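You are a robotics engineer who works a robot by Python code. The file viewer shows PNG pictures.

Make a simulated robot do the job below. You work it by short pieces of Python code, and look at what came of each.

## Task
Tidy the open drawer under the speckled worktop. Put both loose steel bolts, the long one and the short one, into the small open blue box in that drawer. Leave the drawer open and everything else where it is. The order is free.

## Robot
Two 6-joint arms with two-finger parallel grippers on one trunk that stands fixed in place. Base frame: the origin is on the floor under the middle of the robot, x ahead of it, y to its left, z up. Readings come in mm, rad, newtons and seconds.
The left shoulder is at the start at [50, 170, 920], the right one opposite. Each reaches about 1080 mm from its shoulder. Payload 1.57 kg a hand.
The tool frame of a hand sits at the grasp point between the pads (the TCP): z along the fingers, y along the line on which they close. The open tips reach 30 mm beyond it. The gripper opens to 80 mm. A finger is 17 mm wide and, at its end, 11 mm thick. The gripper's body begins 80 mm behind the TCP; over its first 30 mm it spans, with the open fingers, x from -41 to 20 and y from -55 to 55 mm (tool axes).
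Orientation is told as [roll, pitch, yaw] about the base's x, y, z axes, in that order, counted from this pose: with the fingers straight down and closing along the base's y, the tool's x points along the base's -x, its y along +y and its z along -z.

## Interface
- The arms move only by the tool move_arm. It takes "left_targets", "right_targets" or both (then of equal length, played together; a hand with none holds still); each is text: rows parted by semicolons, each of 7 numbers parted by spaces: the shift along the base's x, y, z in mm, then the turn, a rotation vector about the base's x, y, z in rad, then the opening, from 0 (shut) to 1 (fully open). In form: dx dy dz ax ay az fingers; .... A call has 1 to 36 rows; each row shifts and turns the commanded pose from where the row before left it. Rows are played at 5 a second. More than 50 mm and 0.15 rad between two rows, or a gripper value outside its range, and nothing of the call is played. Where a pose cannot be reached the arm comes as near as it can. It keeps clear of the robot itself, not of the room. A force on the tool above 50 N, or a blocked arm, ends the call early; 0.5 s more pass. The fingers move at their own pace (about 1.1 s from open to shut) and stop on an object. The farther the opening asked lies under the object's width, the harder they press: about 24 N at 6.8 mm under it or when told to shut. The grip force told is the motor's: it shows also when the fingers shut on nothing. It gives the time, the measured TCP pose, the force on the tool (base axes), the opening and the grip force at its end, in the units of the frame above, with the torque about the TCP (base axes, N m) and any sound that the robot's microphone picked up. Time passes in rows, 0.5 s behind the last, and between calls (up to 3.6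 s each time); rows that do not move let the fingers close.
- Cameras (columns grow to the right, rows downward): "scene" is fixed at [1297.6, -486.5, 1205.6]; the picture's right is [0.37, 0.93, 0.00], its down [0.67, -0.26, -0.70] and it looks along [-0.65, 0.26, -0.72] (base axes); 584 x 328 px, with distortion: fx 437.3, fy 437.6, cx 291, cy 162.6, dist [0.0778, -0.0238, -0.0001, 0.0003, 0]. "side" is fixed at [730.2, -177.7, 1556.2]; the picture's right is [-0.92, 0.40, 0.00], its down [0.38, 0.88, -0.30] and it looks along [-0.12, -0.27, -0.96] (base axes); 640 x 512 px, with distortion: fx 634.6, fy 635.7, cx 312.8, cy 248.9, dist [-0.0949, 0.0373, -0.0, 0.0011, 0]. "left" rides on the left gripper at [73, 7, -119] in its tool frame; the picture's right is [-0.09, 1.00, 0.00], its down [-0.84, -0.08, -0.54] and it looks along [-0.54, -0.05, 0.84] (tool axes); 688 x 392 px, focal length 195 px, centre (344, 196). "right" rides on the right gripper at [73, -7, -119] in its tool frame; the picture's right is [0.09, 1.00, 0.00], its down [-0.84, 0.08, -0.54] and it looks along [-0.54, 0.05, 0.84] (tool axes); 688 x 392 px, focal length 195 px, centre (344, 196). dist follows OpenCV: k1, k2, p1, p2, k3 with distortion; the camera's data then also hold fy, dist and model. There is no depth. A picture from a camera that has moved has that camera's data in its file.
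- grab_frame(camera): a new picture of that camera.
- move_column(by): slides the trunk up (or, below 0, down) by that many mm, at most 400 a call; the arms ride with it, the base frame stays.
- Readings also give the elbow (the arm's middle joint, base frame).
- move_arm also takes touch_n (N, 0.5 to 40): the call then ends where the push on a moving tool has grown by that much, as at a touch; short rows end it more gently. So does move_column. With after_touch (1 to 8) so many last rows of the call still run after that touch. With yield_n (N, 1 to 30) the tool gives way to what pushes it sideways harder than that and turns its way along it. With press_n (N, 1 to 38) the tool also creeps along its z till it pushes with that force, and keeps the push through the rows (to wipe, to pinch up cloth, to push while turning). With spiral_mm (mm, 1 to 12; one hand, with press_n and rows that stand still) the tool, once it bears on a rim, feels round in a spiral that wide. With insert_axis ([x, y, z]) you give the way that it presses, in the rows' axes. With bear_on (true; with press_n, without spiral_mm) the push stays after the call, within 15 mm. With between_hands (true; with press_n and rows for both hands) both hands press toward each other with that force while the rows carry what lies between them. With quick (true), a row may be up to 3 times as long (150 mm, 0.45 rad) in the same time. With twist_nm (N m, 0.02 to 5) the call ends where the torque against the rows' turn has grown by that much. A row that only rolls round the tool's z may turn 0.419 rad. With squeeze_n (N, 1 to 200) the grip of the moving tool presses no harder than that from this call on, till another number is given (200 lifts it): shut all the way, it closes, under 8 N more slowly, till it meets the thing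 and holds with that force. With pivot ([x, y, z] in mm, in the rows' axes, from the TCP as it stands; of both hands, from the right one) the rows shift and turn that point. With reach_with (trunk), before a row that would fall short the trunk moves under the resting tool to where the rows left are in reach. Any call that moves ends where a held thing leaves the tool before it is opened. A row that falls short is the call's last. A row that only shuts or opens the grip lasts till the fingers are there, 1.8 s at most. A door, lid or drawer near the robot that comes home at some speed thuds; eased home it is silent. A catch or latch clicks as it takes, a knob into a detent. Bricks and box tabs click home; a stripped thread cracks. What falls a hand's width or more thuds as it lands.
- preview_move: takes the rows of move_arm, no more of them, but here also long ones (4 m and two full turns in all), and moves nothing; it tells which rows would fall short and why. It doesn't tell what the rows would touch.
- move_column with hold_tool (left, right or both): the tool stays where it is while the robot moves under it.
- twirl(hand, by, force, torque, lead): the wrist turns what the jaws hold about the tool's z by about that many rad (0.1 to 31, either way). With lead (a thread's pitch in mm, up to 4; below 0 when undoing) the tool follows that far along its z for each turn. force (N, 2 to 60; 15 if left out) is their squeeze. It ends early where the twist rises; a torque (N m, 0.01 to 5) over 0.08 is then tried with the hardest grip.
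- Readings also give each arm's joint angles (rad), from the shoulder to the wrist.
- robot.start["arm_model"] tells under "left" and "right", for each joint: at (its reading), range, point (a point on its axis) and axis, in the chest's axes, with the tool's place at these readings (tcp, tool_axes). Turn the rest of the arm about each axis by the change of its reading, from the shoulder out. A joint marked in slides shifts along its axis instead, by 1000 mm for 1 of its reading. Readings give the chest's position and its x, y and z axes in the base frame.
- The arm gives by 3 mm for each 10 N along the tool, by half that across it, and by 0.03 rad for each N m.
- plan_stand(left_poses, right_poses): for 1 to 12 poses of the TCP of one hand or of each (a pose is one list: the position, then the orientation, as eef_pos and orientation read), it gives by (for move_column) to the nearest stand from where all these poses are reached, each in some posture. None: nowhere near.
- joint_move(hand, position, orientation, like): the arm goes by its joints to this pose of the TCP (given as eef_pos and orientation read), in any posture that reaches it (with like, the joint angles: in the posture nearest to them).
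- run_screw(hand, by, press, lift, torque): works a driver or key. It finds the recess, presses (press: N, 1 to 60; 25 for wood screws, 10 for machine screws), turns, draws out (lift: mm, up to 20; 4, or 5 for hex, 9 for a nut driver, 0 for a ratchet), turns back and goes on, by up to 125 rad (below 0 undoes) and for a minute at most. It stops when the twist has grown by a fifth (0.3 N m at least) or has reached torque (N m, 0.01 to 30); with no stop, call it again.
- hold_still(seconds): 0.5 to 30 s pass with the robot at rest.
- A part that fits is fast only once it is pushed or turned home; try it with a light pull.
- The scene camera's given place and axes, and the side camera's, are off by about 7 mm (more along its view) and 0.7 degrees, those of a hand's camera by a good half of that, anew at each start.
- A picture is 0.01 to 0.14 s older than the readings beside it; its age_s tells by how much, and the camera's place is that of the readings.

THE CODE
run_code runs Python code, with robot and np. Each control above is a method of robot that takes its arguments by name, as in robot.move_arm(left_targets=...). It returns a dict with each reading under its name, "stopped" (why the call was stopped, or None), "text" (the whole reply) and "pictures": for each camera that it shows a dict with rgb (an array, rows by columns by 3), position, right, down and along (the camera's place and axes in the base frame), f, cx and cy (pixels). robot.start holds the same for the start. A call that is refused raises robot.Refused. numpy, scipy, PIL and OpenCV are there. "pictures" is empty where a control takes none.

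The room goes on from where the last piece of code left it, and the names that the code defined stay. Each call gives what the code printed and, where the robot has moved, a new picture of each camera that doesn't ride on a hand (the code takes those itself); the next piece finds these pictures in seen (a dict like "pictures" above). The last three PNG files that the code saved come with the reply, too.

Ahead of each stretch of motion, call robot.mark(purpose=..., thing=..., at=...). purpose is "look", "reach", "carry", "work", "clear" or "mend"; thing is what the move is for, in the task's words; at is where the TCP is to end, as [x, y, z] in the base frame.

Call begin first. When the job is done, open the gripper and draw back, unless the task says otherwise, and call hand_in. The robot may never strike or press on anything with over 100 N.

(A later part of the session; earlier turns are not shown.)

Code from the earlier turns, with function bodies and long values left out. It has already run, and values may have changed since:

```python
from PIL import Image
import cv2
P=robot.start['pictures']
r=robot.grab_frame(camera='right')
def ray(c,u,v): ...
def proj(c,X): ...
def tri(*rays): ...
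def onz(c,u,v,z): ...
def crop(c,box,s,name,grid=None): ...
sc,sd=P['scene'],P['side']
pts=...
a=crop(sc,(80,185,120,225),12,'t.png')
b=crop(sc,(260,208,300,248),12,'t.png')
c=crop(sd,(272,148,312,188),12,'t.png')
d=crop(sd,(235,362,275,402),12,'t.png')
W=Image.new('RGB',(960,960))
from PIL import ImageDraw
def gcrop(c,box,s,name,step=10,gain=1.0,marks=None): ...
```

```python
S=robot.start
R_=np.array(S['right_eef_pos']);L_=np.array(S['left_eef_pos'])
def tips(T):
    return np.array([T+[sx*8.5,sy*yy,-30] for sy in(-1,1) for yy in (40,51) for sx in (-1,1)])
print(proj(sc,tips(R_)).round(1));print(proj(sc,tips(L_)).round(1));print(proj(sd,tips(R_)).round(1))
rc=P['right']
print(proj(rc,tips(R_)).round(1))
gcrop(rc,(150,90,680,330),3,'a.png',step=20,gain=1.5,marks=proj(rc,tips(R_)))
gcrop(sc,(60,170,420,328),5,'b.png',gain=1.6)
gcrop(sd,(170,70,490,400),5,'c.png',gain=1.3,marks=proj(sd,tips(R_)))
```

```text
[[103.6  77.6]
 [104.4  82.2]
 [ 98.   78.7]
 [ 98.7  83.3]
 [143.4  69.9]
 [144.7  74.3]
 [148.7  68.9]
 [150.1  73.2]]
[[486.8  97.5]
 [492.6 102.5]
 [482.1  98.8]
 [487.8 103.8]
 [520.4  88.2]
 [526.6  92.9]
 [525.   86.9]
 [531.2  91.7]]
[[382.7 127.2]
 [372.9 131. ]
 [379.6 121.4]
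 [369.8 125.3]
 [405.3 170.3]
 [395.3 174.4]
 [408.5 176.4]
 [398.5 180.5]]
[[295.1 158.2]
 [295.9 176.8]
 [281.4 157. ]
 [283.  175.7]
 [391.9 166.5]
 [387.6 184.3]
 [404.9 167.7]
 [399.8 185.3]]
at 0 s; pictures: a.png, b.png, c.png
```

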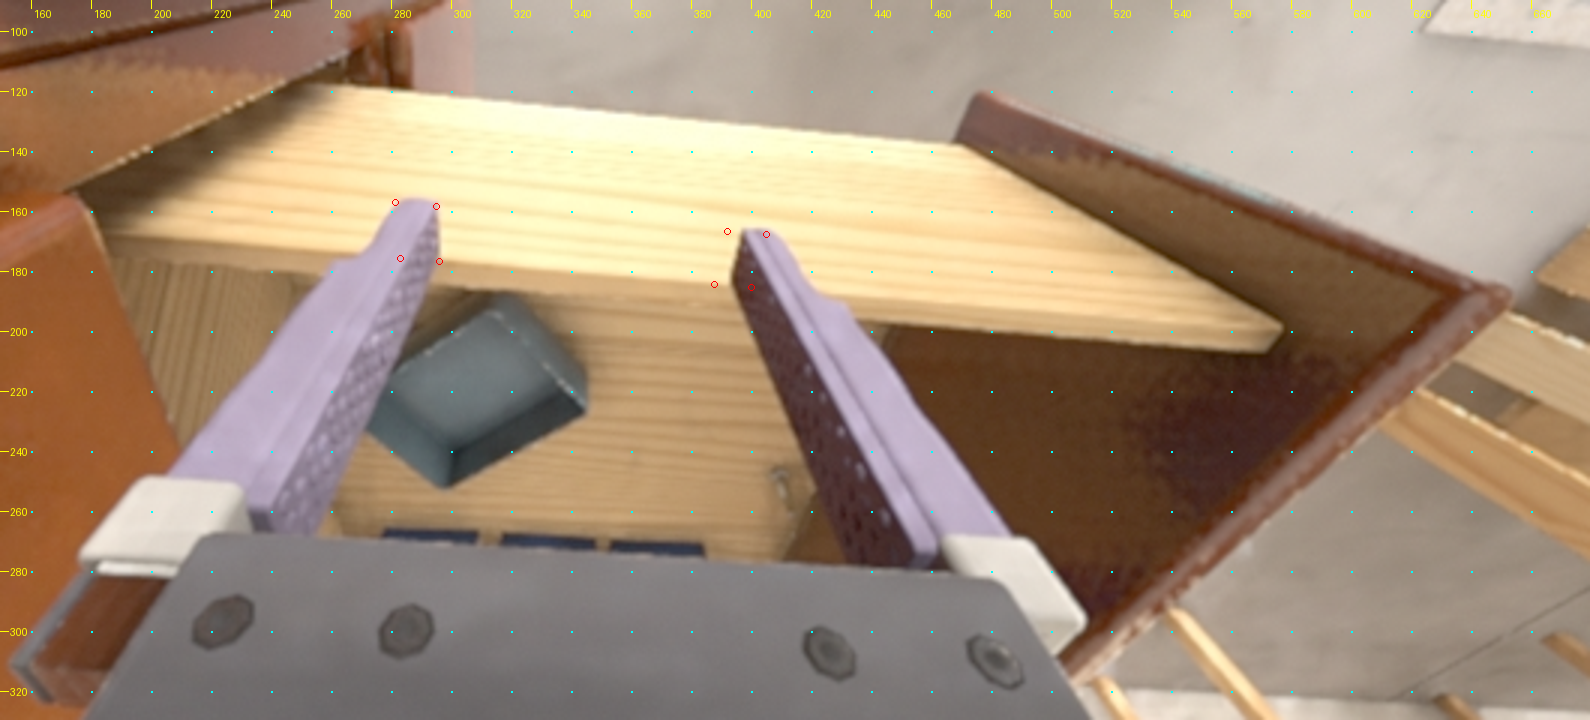

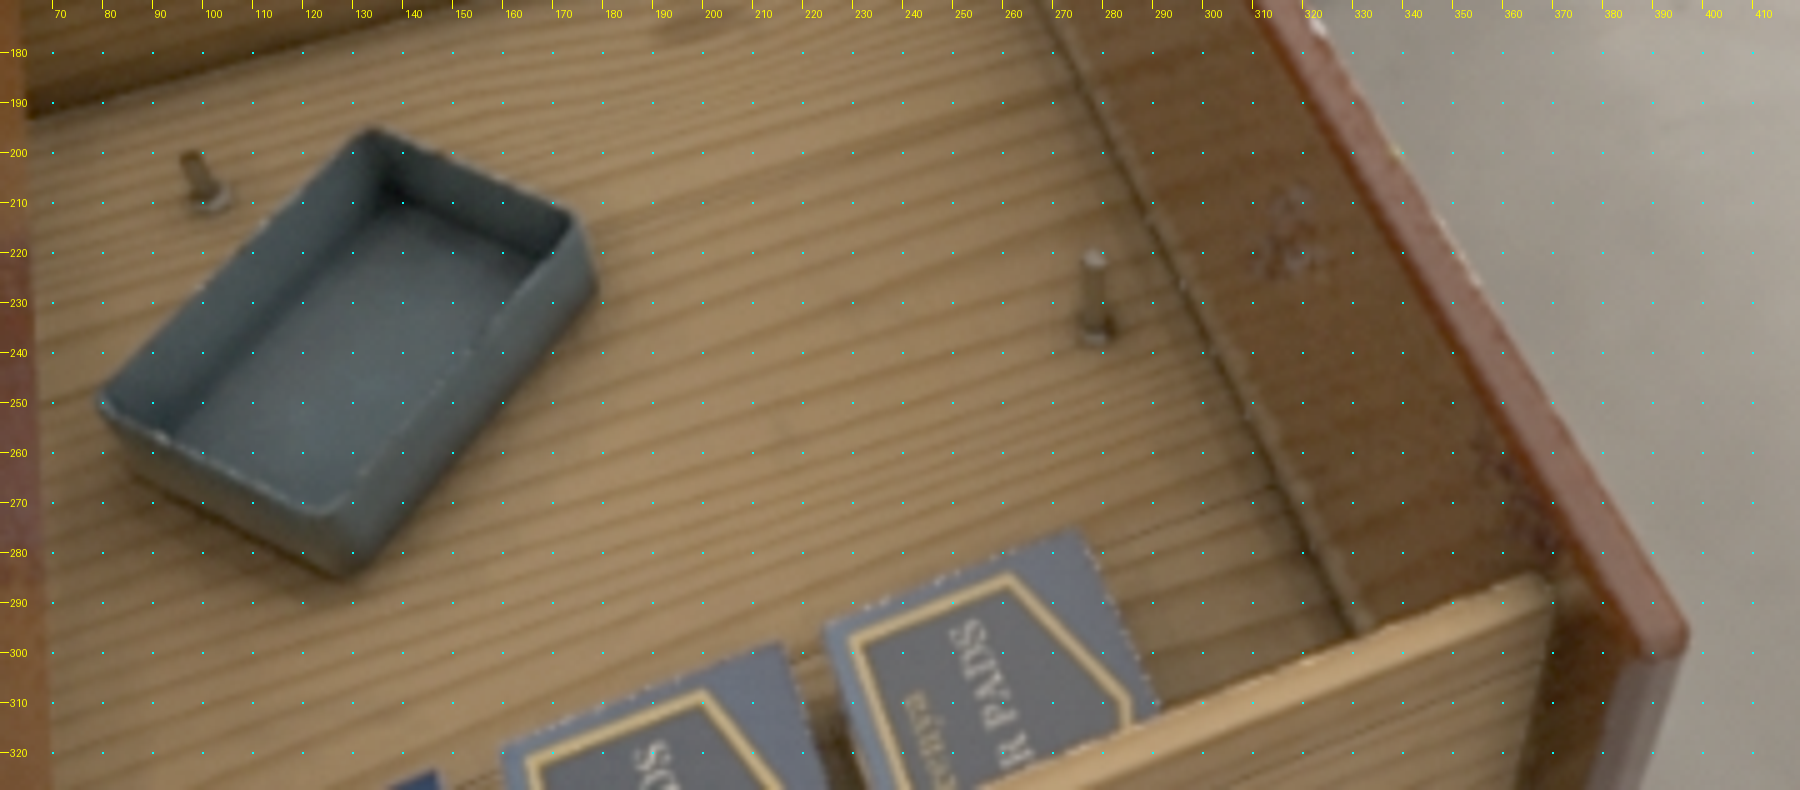

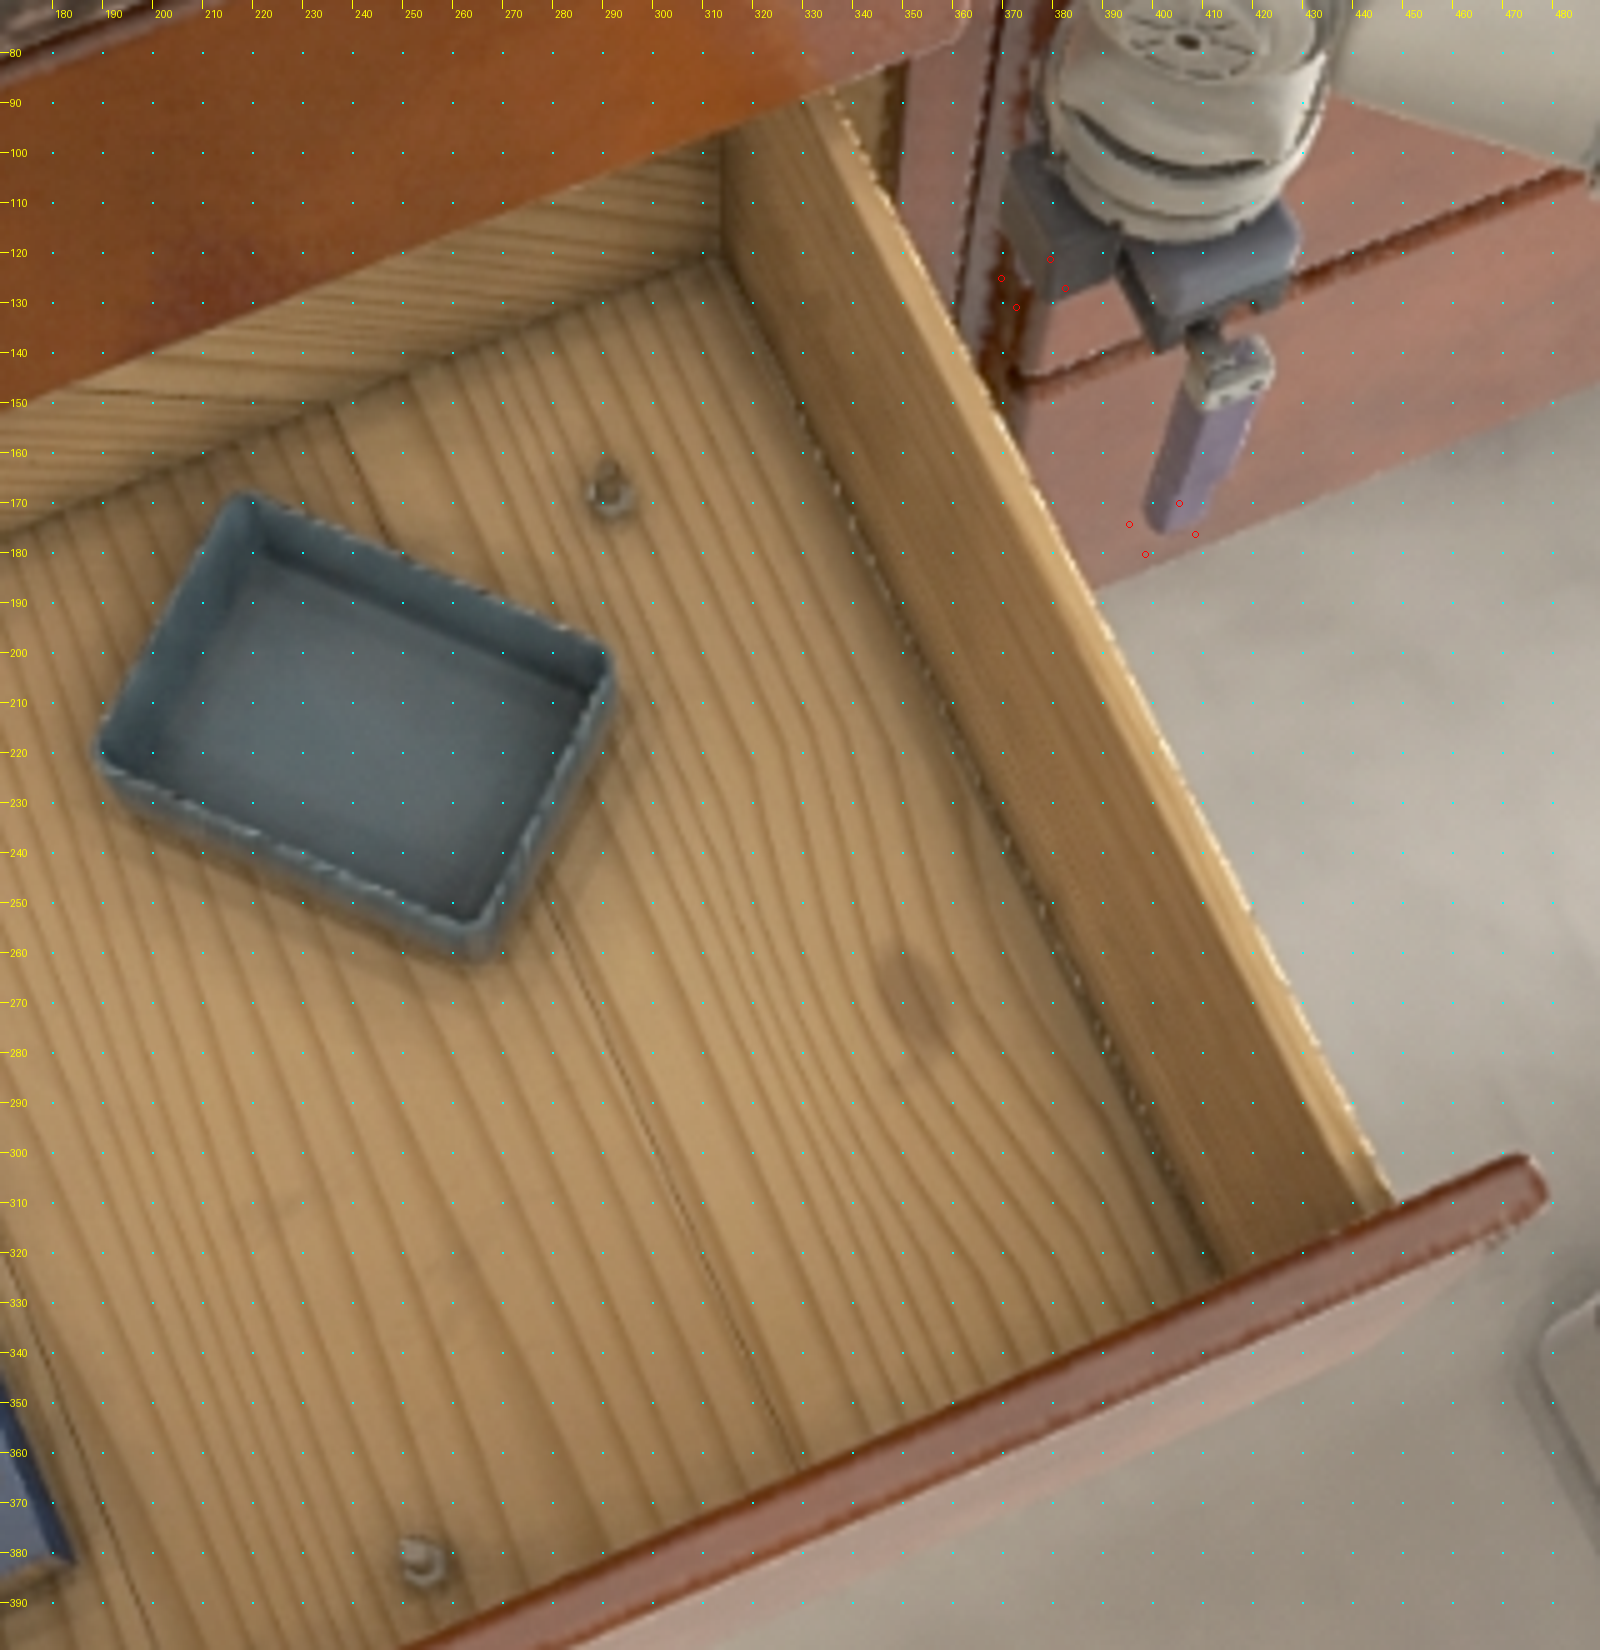

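```python
from scipy.optimize import least_squares
from scipy.spatial.transform import Rotation as Rot
def adj(c,p):
    c=dict(c);Rm=Rot.from_rotvec(p[3:6]).as_matrix()
    c['position']=np.array(c['position'])+p[:3]
    for k in('right','down','along'): c[k]=Rm@np.array(c[k])
    return c
obs={
'sh':dict(sc=(101.3,208),sd=(291.5,168.3)),
'st':dict(sc=(97.6,201),sd=(291.3,163.3)),
'lh':dict(sc=(278.5,235),sd=(254.3,382.2),rc=(409.5,248)),
'lt':dict(sc=(278.3,221),sd=(252.6,380.2)),
'c1':dict(sc=(134,195.5),sd=(291.5,201)),
'c2':dict(sc=(174.5,212),sd=(265,255),rc=(345,224)),
'c3':dict(sc=(124.5,271.5),sd=(189.5,220),rc=(297,251.5)),
'c4':dict(sc=(79.5,250),sd=(217,168.5)),
'knot':dict(sc=(198,174.5),sd=(353,270.5)),
'fn':dict(sc=(245.5,54),sd=(475.5,304),rc=(650,187)),
'ff':dict(sc=(392.5,297),sd=(46,493)),
'wi':dict(sc=(248.5,76),rc=(571,207)),
'wo':dict(sc=(247.5,72.5),rc=(577,198.5)),
'ud':dict(sc=(58,80),sd=(361,78),rc=(174,155)),
'es':dict(sc=(317.5,101.5),sd=(603,436)),
'gb':dict(sc=(291.7,109.5),sd=(578,390.5)),
'pk':dict(sc=(261,284.5),sd=(168.3,367.5)),
'pk2':dict(sc=(230,297),sd=(157.2,333.3)),
}
known=[('sc',L_+[0,-44.5,-30],(483.3,98)),('sc',L_+[0,44.5,-30],(521.3,86.7)),('sc',R_+[0,44.5,-30],(145.2,74.5)),('sc',R_+[0,-44.5,-30],(99.5,83.5)),
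('sd',R_+[0,44.5,-30],(403.5,172.5)),('rc',R_+[-7,-40.2,-30],(294,156.5)),('rc',R_+[-7,40.2,-30],(397.5,166))]
names=list(obs);C0=dict(sc=sc,sd=sd,rc=rc)
X0=np.array([tri(*[ray(C0[k],*uv) for k,uv in obs[n].items()])[0] for n in names])
def unpack(p):
    C={k:adj(C0[k],p[6*i:6*i+6]) for i,k in enumerate(C0)}
    X=dict(zip(names,p[19:].reshape(-1,3)));return C,X
wc=np.array([448.5,-525.3,920.]);ax=np.array([.6653,.7465,0])
def res(p):
    C,X=unpack(p);r=[]
    for n in names:
        for k,uv in obs[n].items(): r+=list((proj(C[k],X[n])[0]-uv)/(0.8 if k!='rc' else 1.2))
    for k,x,uv in known: r+=list((proj(C[k],x)[0]-uv)/1.2)
    r+=list((proj(C['sd'],wc+ax*p[18])[0]-(407,77.7))/1.0)
    for i,k in enumerate(C0):
        s=.55 if k=='rc' else 1
        r+=list(p[6*i:6*i+3]/(5*s))+list(p[6*i+3:6*i+6]/(.008*s))
    r+=[(X['fn'][2]-X['ff'][2])/1.5,(X['sh'][2]-X['lh'][2])/1.5,(X['wi'][2]-X['wo'][2])/1.,(X['wi'][1]-X['wo'][1])/1.,(X['pk'][2]-X['pk2'][2])/1.,(X['fn'][0]-X['ud'][0])/3]
    r+=[(X['c1'][2]-X[k][2])/1.5 for k in('c2','c3','c4')]
    r+=list((X['sh'][:2]-X['st'][:2])/.7)+list((X['lh'][:2]-X['lt'][:2])/.7)
    return np.array(r)
p0=np.r_[np.zeros(18),40,X0.ravel()]
sol=least_squares(res,p0,loss='soft_l1')
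C,X=unpack(sol.x)
print(sol.x[:18].reshape(3,6).round(4),sol.x[18],sol.cost)
for n in names: print(n,X[n].round(1),{k:(proj(C[k],X[n])[0]-uv).round(1).tolist() for k,uv in obs[n].items()})
for k,x,uv in known: print(k,(proj(C[k],x)[0]-uv).round(1))
```

```text
[[ 4.3783e+00 -3.6020e-01  5.6321e+00 -7.9000e-03  1.4000e-03 -1.0200e-02]
 [ 1.8008e+00 -2.2867e+00 -4.3271e+00  3.3000e-03 -1.3000e-03 -6.6000e-03]
 [ 4.6765e+00 -1.0743e+00 -5.0471e+00 -3.5000e-03 -7.0000e-04  2.5000e-03]] 35.203356972912346 18.235549856021827
sh [ 564.4 -655.7  429.6] {'sc': [-0.6, 0.1], 'sd': [0.3, 0.7]}
st [ 564.4 -655.6  454.6] {'sc': [-0.5, -0.0], 'sd': [0.1, 0.3]}
lh [ 784.7 -312.   429.3] {'sc': [0.4, -0.7], 'sd': [0.1, 0.1], 'rc': [-0.2, -0.4]}
lt [ 784.5 -311.8  476. ] {'sc': [0.1, 0.1], 'sd': [-0.5, -0.4]}
c1 [ 597.  -578.1  474.1] {'sc': [-0.6, -0.2], 'sd': [0.0, 0.5]}
c2 [ 679.  -504.9  474.2] {'sc': [0.4, 0.7], 'sd': [0.5, -0.6], 'rc': [0.1, 0.8]}
c3 [ 780.1 -619.7  474.1] {'sc': [-0.3, -0.1], 'sd': [0.0, 0.5], 'rc': [-0.5, -0.1]}
c4 [ 697.6 -693.8  474. ] {'sc': [-0.4, -0.2], 'sd': [0.0, 0.5]}
knot [ 540.3 -428.   421.2] {'sc': [1.2, 0.1], 'sd': [-0.0, -0.7]}
fn [ 442.9 -256.9  663.5] {'sc': [-0.3, -0.9], 'sd': [-0.4, 0.4], 'rc': [-0.0, -0.7]}
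ff [1089.7 -260.2  663.3] {'sc': [-0.3, -0.1], 'sd': [-0.1, 0.3]}
wi [ 488.  -265.9  633.5] {'sc': [0.2, -0.4], 'rc': [-0.4, -0.2]}
wo [ 477.  -266.   633.4] {'sc': [-0.3, 0.6], 'rc': [0.6, 0.2]}
ud [ 441.6 -644.5  688.9] {'sc': [0.2, 0.9], 'sd': [0.7, -0.5], 'rc': [0.0, 0.5]}
es [199.6  52.7 257.3] {'sc': [0.3, 0.0], 'sd': [0.0, -0.1]}
gb [199.  -46.2 252.1] {'sc': [-0.1, -0.0], 'sd': [-0.0, 0.1]}
pk [ 906.2 -389.8  472.8] {'sc': [1.4, 0.5], 'sd': [0.4, -1.0]}
pk2 [ 905.1 -451.3  472.6] {'sc': [-0.0, -0.4], 'sd': [-0.4, -0.0]}
sc [0.6 0.3]
sc [-0.2  0.7]
sc [-0.4 -0.7]
sc [ 1.2 -0.5]
sd [-1.5 -0.8]
rc [1.1 0.1]
rc [-1.4 -0.2]
at 0 s; pictures: none, as the robot has not moved
```

```python
u_=np.array([.7465,-.6653,0]);n_=np.array([.6653,.7465,0]);o_=np.array([48.8,-169.0,920.])
def sect(px,py):
    o,d=ray(C['sd'],300+px/5-.5,py/5-.5)
    o2=np.array([(o-o_)@n_,o[2]-o_[2]]);d2=np.array([d@n_,d[2]])
    nn=np.array([-d2[1],d2[0]])/np.linalg.norm(d2)
    t=-(o2@d2)/(d2@d2)
    return nn,nn@o2,(o+t*d-o_)@u_
for nm,pp in dict(in_top=(1150,455),in_bot=(1100,582),in_far=(1120,248),mid_top=(1500,578),mid_bot=(1450,730),b1_bot=(1225,670),b1_bot2=(1167,655),b1_top=(1337,520),b1_far=(1385,262),b2_bot=(1690,858),b2b=(1632,835),cyl_far=(850,185),cyl_near=(800,480),fl_far=(1062,222),fl_near=(955,548)).items():
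    nn,c,s=sect(*pp);print(nm,nn.round(3),round(c,1),'s',round(s))
# cabinet edges
for nm,uv in dict(udbot1=(300,100.5),udbot2=(180,148),udbot3=(20,214),udtop1=(367,8),udtop2=(200,73),wt1=(360,5),wt2=(200,67),wt3=(20,141)).items():
    o,d=ray(C['sd'],*uv);print(nm,[(o+d*(y-o[1])/d[1]).round(0).tolist() for y in(-644,-625)])
for nm,uv in dict(udbot=(60,115),udbot2=(64,193),udbot3=(68,290),wt=(14,100),wt2=(10,190)).items():
    o,d=ray(C['sc'],*uv);print(nm,[(o+d*(y-o[1])/d[1]).round(0).tolist() for y in(-644,-625)])
gcrop(sd,(0,0,400,240),4,'a.png',step=20,gain=1.3)
gcrop(P['left'],(0,0,688,392),2,'b.png',step=20,gain=1.2)
```

```text
in_top [ 0.821 -0.571] 5.7 s 397
in_bot [ 0.843 -0.538] 36.1 s 398
in_far [ 0.789 -0.614] -36.1 s 418
mid_top [ 0.824 -0.566] 10.1 s 312
mid_bot [ 0.85  -0.527] 45.9 s 311
b1_bot [ 0.851 -0.526] 47.3 s 364
b1_bot2 [ 0.851 -0.525] 47.7 s 378
b1_top [ 0.823 -0.569] 7.9 s 351
b1_far [ 0.779 -0.627] -48.8 s 362
b2_bot [ 0.858 -0.514] 58.1 s 249
b2b [ 0.857 -0.515] 56.9 s 263
cyl_far [ 0.791 -0.612] -33.5 s 481
cyl_near [ 0.84  -0.542] 32.7 s 471
fl_far [ 0.787 -0.616] -38.1 s 433
fl_near [ 0.844 -0.536] 37.9 s 432
udbot1 [[547.0, -644.0, 693.0], [554.0, -625.0, 728.0]]
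udbot2 [[743.0, -644.0, 693.0], [743.0, -625.0, 729.0]]
udbot3 [[997.0, -644.0, 692.0], [987.0, -625.0, 727.0]]
udtop1 [[448.0, -644.0, 861.0], [460.0, -625.0, 889.0]]
udtop2 [[682.0, -644.0, 857.0], [684.0, -625.0, 885.0]]
wt1 [[459.0, -644.0, 872.0], [470.0, -625.0, 900.0]]
wt2 [[680.0, -644.0, 869.0], [682.0, -625.0, 897.0]]
wt3 [[918.0, -644.0, 863.0], [911.0, -625.0, 891.0]]
udbot [[565.0, -644.0, 695.0], [654.0, -625.0, 758.0]]
udbot2 [[771.0, -644.0, 702.0], [835.0, -625.0, 764.0]]
udbot3 [[944.0, -644.0, 707.0], [988.0, -625.0, 768.0]]
wt [[751.0, -644.0, 862.0], [818.0, -625.0, 905.0]]
wt2 [[913.0, -644.0, 863.0], [960.0, -625.0, 905.0]]
at 0 s; pictures: a.png, b.png
```

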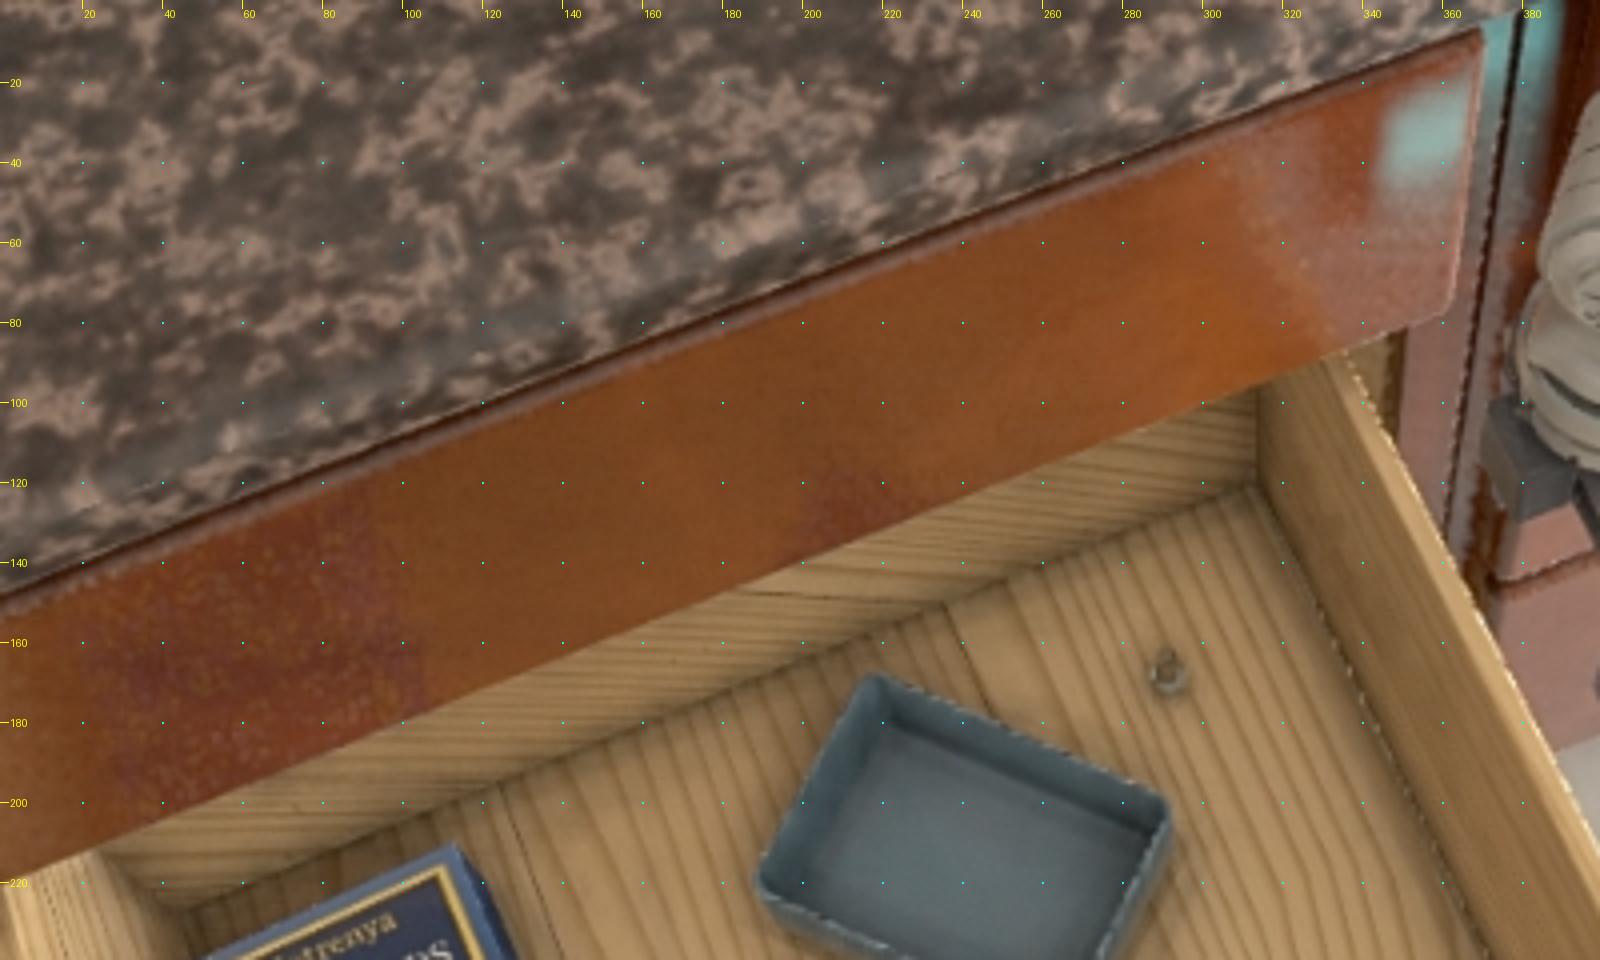

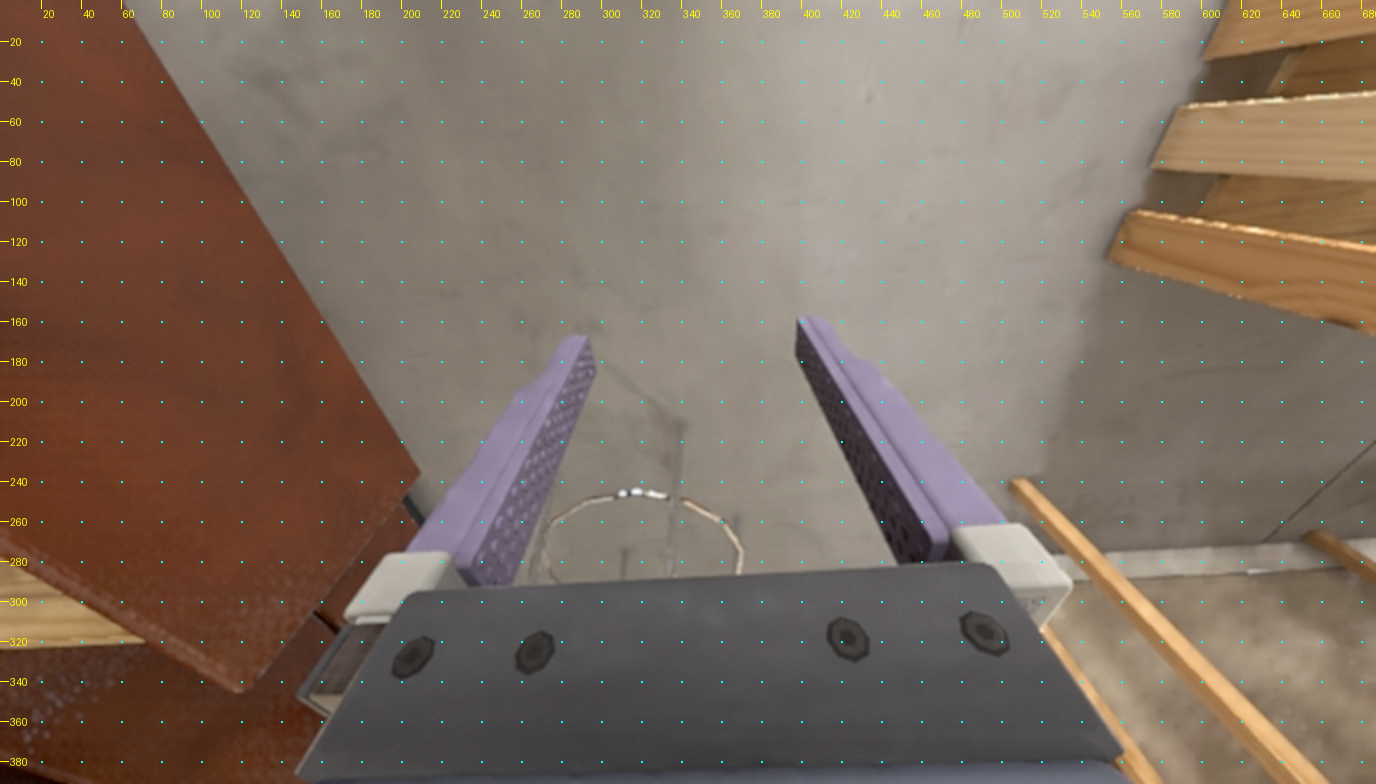

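```python
for rows in ["0 0 -20 0 0 0 1","0 0 -40 0 0 0 1","0 0 -60 0 0 0 1","0 0 -100 0 0 0 1","0 0 -240 0 0 0 1","0 0 50 0 0 0 1","120 0 0 0 0 -1.2 1; 0 -60 9 -0.28 0 0 1"]:
    r=robot.preview_move(right_targets=rows);print(rows,'->',r['text'],'\n')
print(r.keys())
print(onz(C['sd'],312,122,422),onz(C['sd'],44,227,422),onz(C['sc'],253,142,422),onz(C['sc'],330,296,422))
import inspect
print([m for m in dir(robot) if not m.startswith('_')])
```

```text
0 0 -20 0 0 0 1 -> right hand would fall short: row 1 (row 1: the arm can't take that pose from this posture; short by 20.0 mm and 0.0 rad; no clear posture reaches the last pose from here; with reach_with the robot looks for a place from which the rows are in reach) 

0 0 -40 0 0 0 1 -> right hand would fall short: row 1 (row 1: the arm can't take that pose from this posture; short by 39.0 mm and 0.0 rad; no clear posture reaches the last pose from here; with reach_with the robot looks for a place from which the rows are in reach) 

0 0 -60 0 0 0 1 -> right hand would fall short: row 1 (row 1: the arm can't take that pose from this posture; short by 59.0 mm and 0.0 rad; no clear posture reaches the last pose from here; with reach_with the robot looks for a place from which the rows are in reach) 

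0 0 -100 0 0 0 1 -> right hand would fall short: row 1 (row 1: the arm can't take that pose from this posture; short by 99.0 mm and 0.0 rad; the last pose is in reach with the trunk moved by -100.0 mm; with reach_with the robot looks for a place from which the rows are in reach) 

0 0 -240 0 0 0 1 -> right hand would fall short: row 1 (row 1: the arm can't take that pose from this posture; short by 239.0 mm and 0.0 rad; no clear posture reaches the last pose from here; with reach_with the robot looks for a place from which the rows are in reach) 

0 0 50 0 0 0 1 -> right hand would fall short: row 1 (row 1: the arm can't take that pose from this posture; short by 51.0 mm and 0.0 rad; the last pose is in reach with the trunk moved by 50.0 mm; with reach_with the robot looks for a place from which the rows are in reach) 

120 0 0 0 0 -1.2 1; 0 -60 9 -0.28 0 0 1 -> every row is in reach 

dict_keys(['stopped', 'text', 'every row is in reach', 'pictures'])
[ 486.1039122  -736.12827899  422.        ] [1044.37681675 -744.11548207  422.        ] [ 480.68617342 -269.05864318  422.        ] [ 950.10783433 -269.94863366  422.        ]
['Refused', 'start']
at 0 s; pictures: scene, side
```

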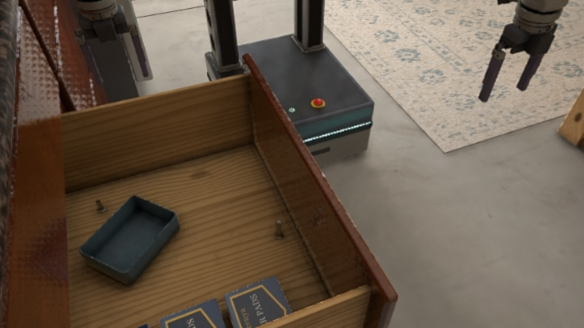

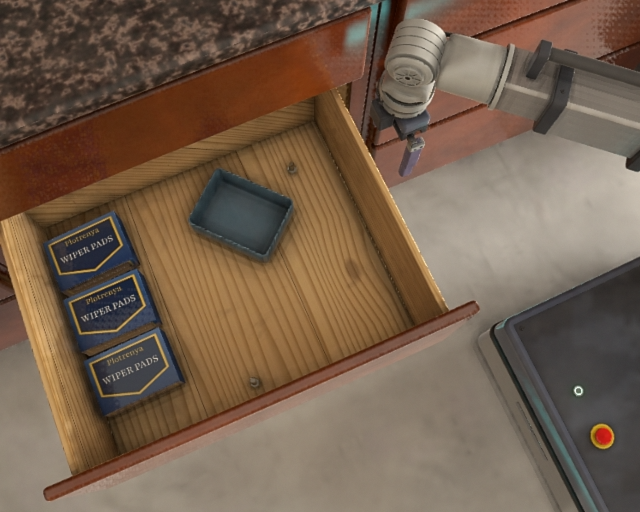

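```python
R0=np.diag([-1.,1,-1])
def Rm_of(o): return Rot.from_euler('xyz',o).as_matrix()@R0
def Rt(tilt,yaw,tilty=0): return (Rot.from_euler('y',tilty,degrees=True)*Rot.from_euler('x',tilt,degrees=True)*Rot.from_euler('z',yaw,degrees=True)).as_matrix()@R0
GL=22.  # grip point beyond the TCP
st=dict(S)
cmd=dict(T=np.array(S['right_eef_pos']),tilt=0.,yaw=0.,g=1.)
def show(r):
    global st
    st=r
    T=np.array(r['right_eef_pos']);Rm=Rm_of(r['right_orientation'])
    print('stopped',r['stopped'],'t',r['time_s'],'TCP',T,'ori',r['right_orientation'],'G',(T+GL*Rm[:,2]).round(1),'wrist',(T-220*Rm[:,2]).round(1))
    print('  F',r['right_wrist_force'],'tq',r['right_torque'],'w',r['right_grip_width'],'gf',r['right_grasp_force'],'q',r['right_joint angles'],'left',r['left_eef_pos'],[ (k,v) for k,v in r.items() if 'sound' in k])
def ease(n):
    v=np.minimum(1,np.minimum(np.arange(1,n+1),np.arange(n,0,-1))/3.);return np.cumsum(v)/v.sum()
def plan(Gxy,tilt,yaw,g,n,via=None,rs=None):
    Ra=Rt(cmd['tilt'],cmd['yaw']);W0=cmd['T']-220*Ra[:,2];Rb=Rt(tilt,yaw)
    W1=np.r_[np.array(Gxy)-(220+GL)*Rb[:2,2],W0[2]]
    rows=[];T=cmd['T'].copy();Rp=Ra;poses=[]
    for s in ease(n):
        W=W0+(W1-W0)*s
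        if via is not None: W=W+np.r_[via,0]*4*s*(1-s)
        Rn=Rt(cmd['tilt']+(tilt-cmd['tilt'])*s,cmd['yaw']+(yaw-cmd['yaw'])*s)
        Tn=W+220*Rn[:,2]
        rows.append(np.r_[Tn-T,Rot.from_matrix(Rn@Rp.T).as_rotvec(),cmd['g']+(g-cmd['g'])*s]);T=Tn;Rp=Rn;poses.append((W,Rn))
    rows=np.array(rows)
    txt='; '.join(' '.join('%.4f'%v for v in r) for r in rows)
    return txt,dict(T=T,tilt=tilt,yaw=yaw,g=g),rows,poses
def col(by,**k):
    z0=st['chest position'][2]
    r=robot.move_column(by=by,**k);cmd['T']=cmd['T']+[0,0,r['chest position'][2]-z0];show(r);return r
txt,new,rows,poses=plan((564.4,-605),-16,-90,.45,14)
print(np.linalg.norm(rows[:,3:6],axis=1).max(),np.linalg.norm(rows[:,:3],axis=1).max(),new)
pv=robot.preview_move(right_targets=txt);print(pv['text'])
if 'every row' in pv['text']:
    robot.mark(purpose='reach',thing='short steel bolt',at=(new['T']+[0,0,-180]).round().tolist())
    r=robot.move_arm(right_targets=txt);cmd=new;show(r)
    pic1={k:robot.grab_frame(camera=k)['pictures'][k] for k in('right','side','scene')}
    st1=st
    gcrop(pic1['right'],(0,0,688,392),2,'a.png',step=20,gain=1.3,marks=proj(pic1['right'],np.array([X['sh'],X['st']])))
```

```text
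0.13294923260388192 11.340662187470857 {'T': array([ 564.4       , -598.93597817,  708.22242689]), 'tilt': -16, 'yaw': -90, 'g': 0.45}
every row is in reach
stopped None t 4.0 TCP [ 565.4 -600.   707.7] ori [-0.001, -0.277, -1.574] G [ 565.4 -606.   686.5] wrist [ 565.8 -539.8  919.3]
  F [-0.9, -0.8, -0.6] tq [0.04, -0.01, 0.0] w 36.2 gf 0.1 q [0.621, 0.0, 0.145, 0.089, -0.229, -1.41, 0.972] left [792.2, 170.7, 698.1] []
at 4 s; pictures: scene, side, a.png
```

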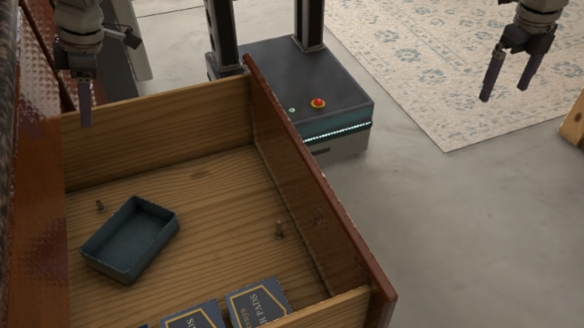

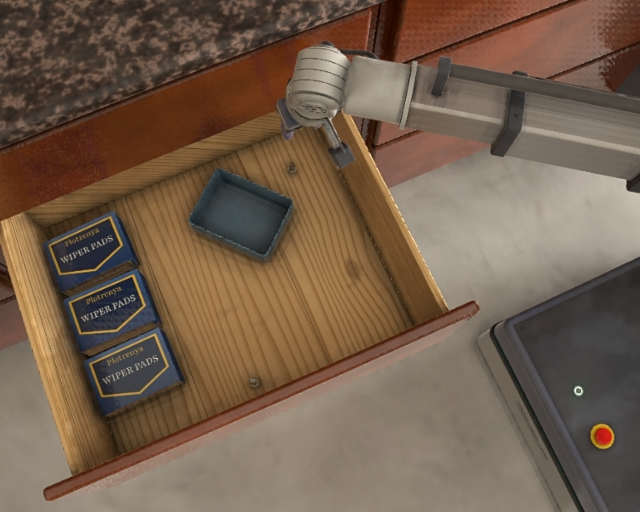

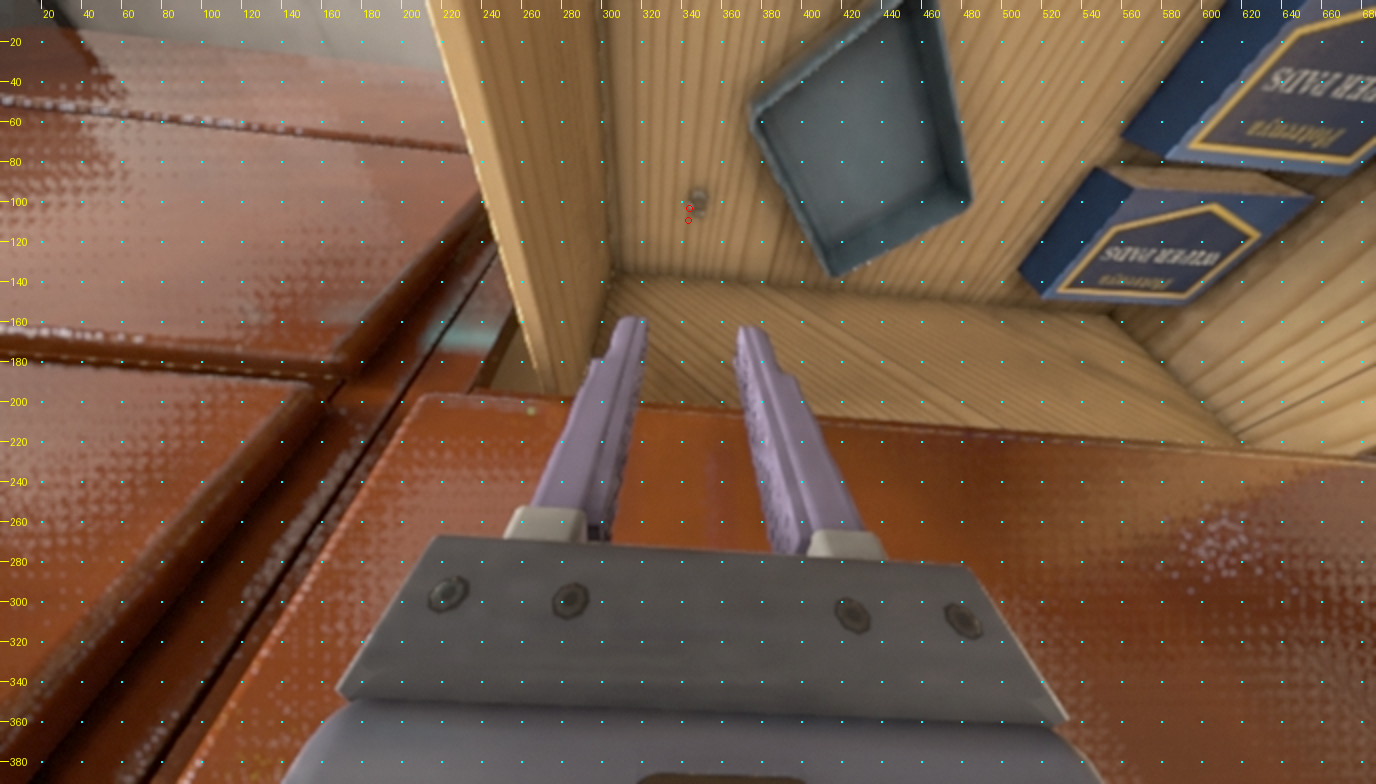

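```python
gcrop(pic1['right'],(190,20,510,220),5,'a.png',step=10,gain=1.3)
gcrop(pic1['scene'],(0,0,180,140),8,'b.png',step=10,gain=1.6)
gcrop(pic1['side'],(260,20,540,190),6,'c.png',step=10,gain=1.3)
print({k:v for k,v in pic1['right'].items() if k!='rgb'})
```

```text
{'position': array([ 559.7, -495.4,  802.2]), 'right': array([ 0.996 ,  0.0854, -0.025 ]), 'down': array([ 0.0752, -0.6572,  0.75  ]), 'along': array([ 0.0477, -0.7489, -0.661 ]), 'f': 194.6, 'cx': 344.0, 'cy': 196.0, 'age_s': 0.03}
at 4 s; pictures: a.png, b.png, c.png
```

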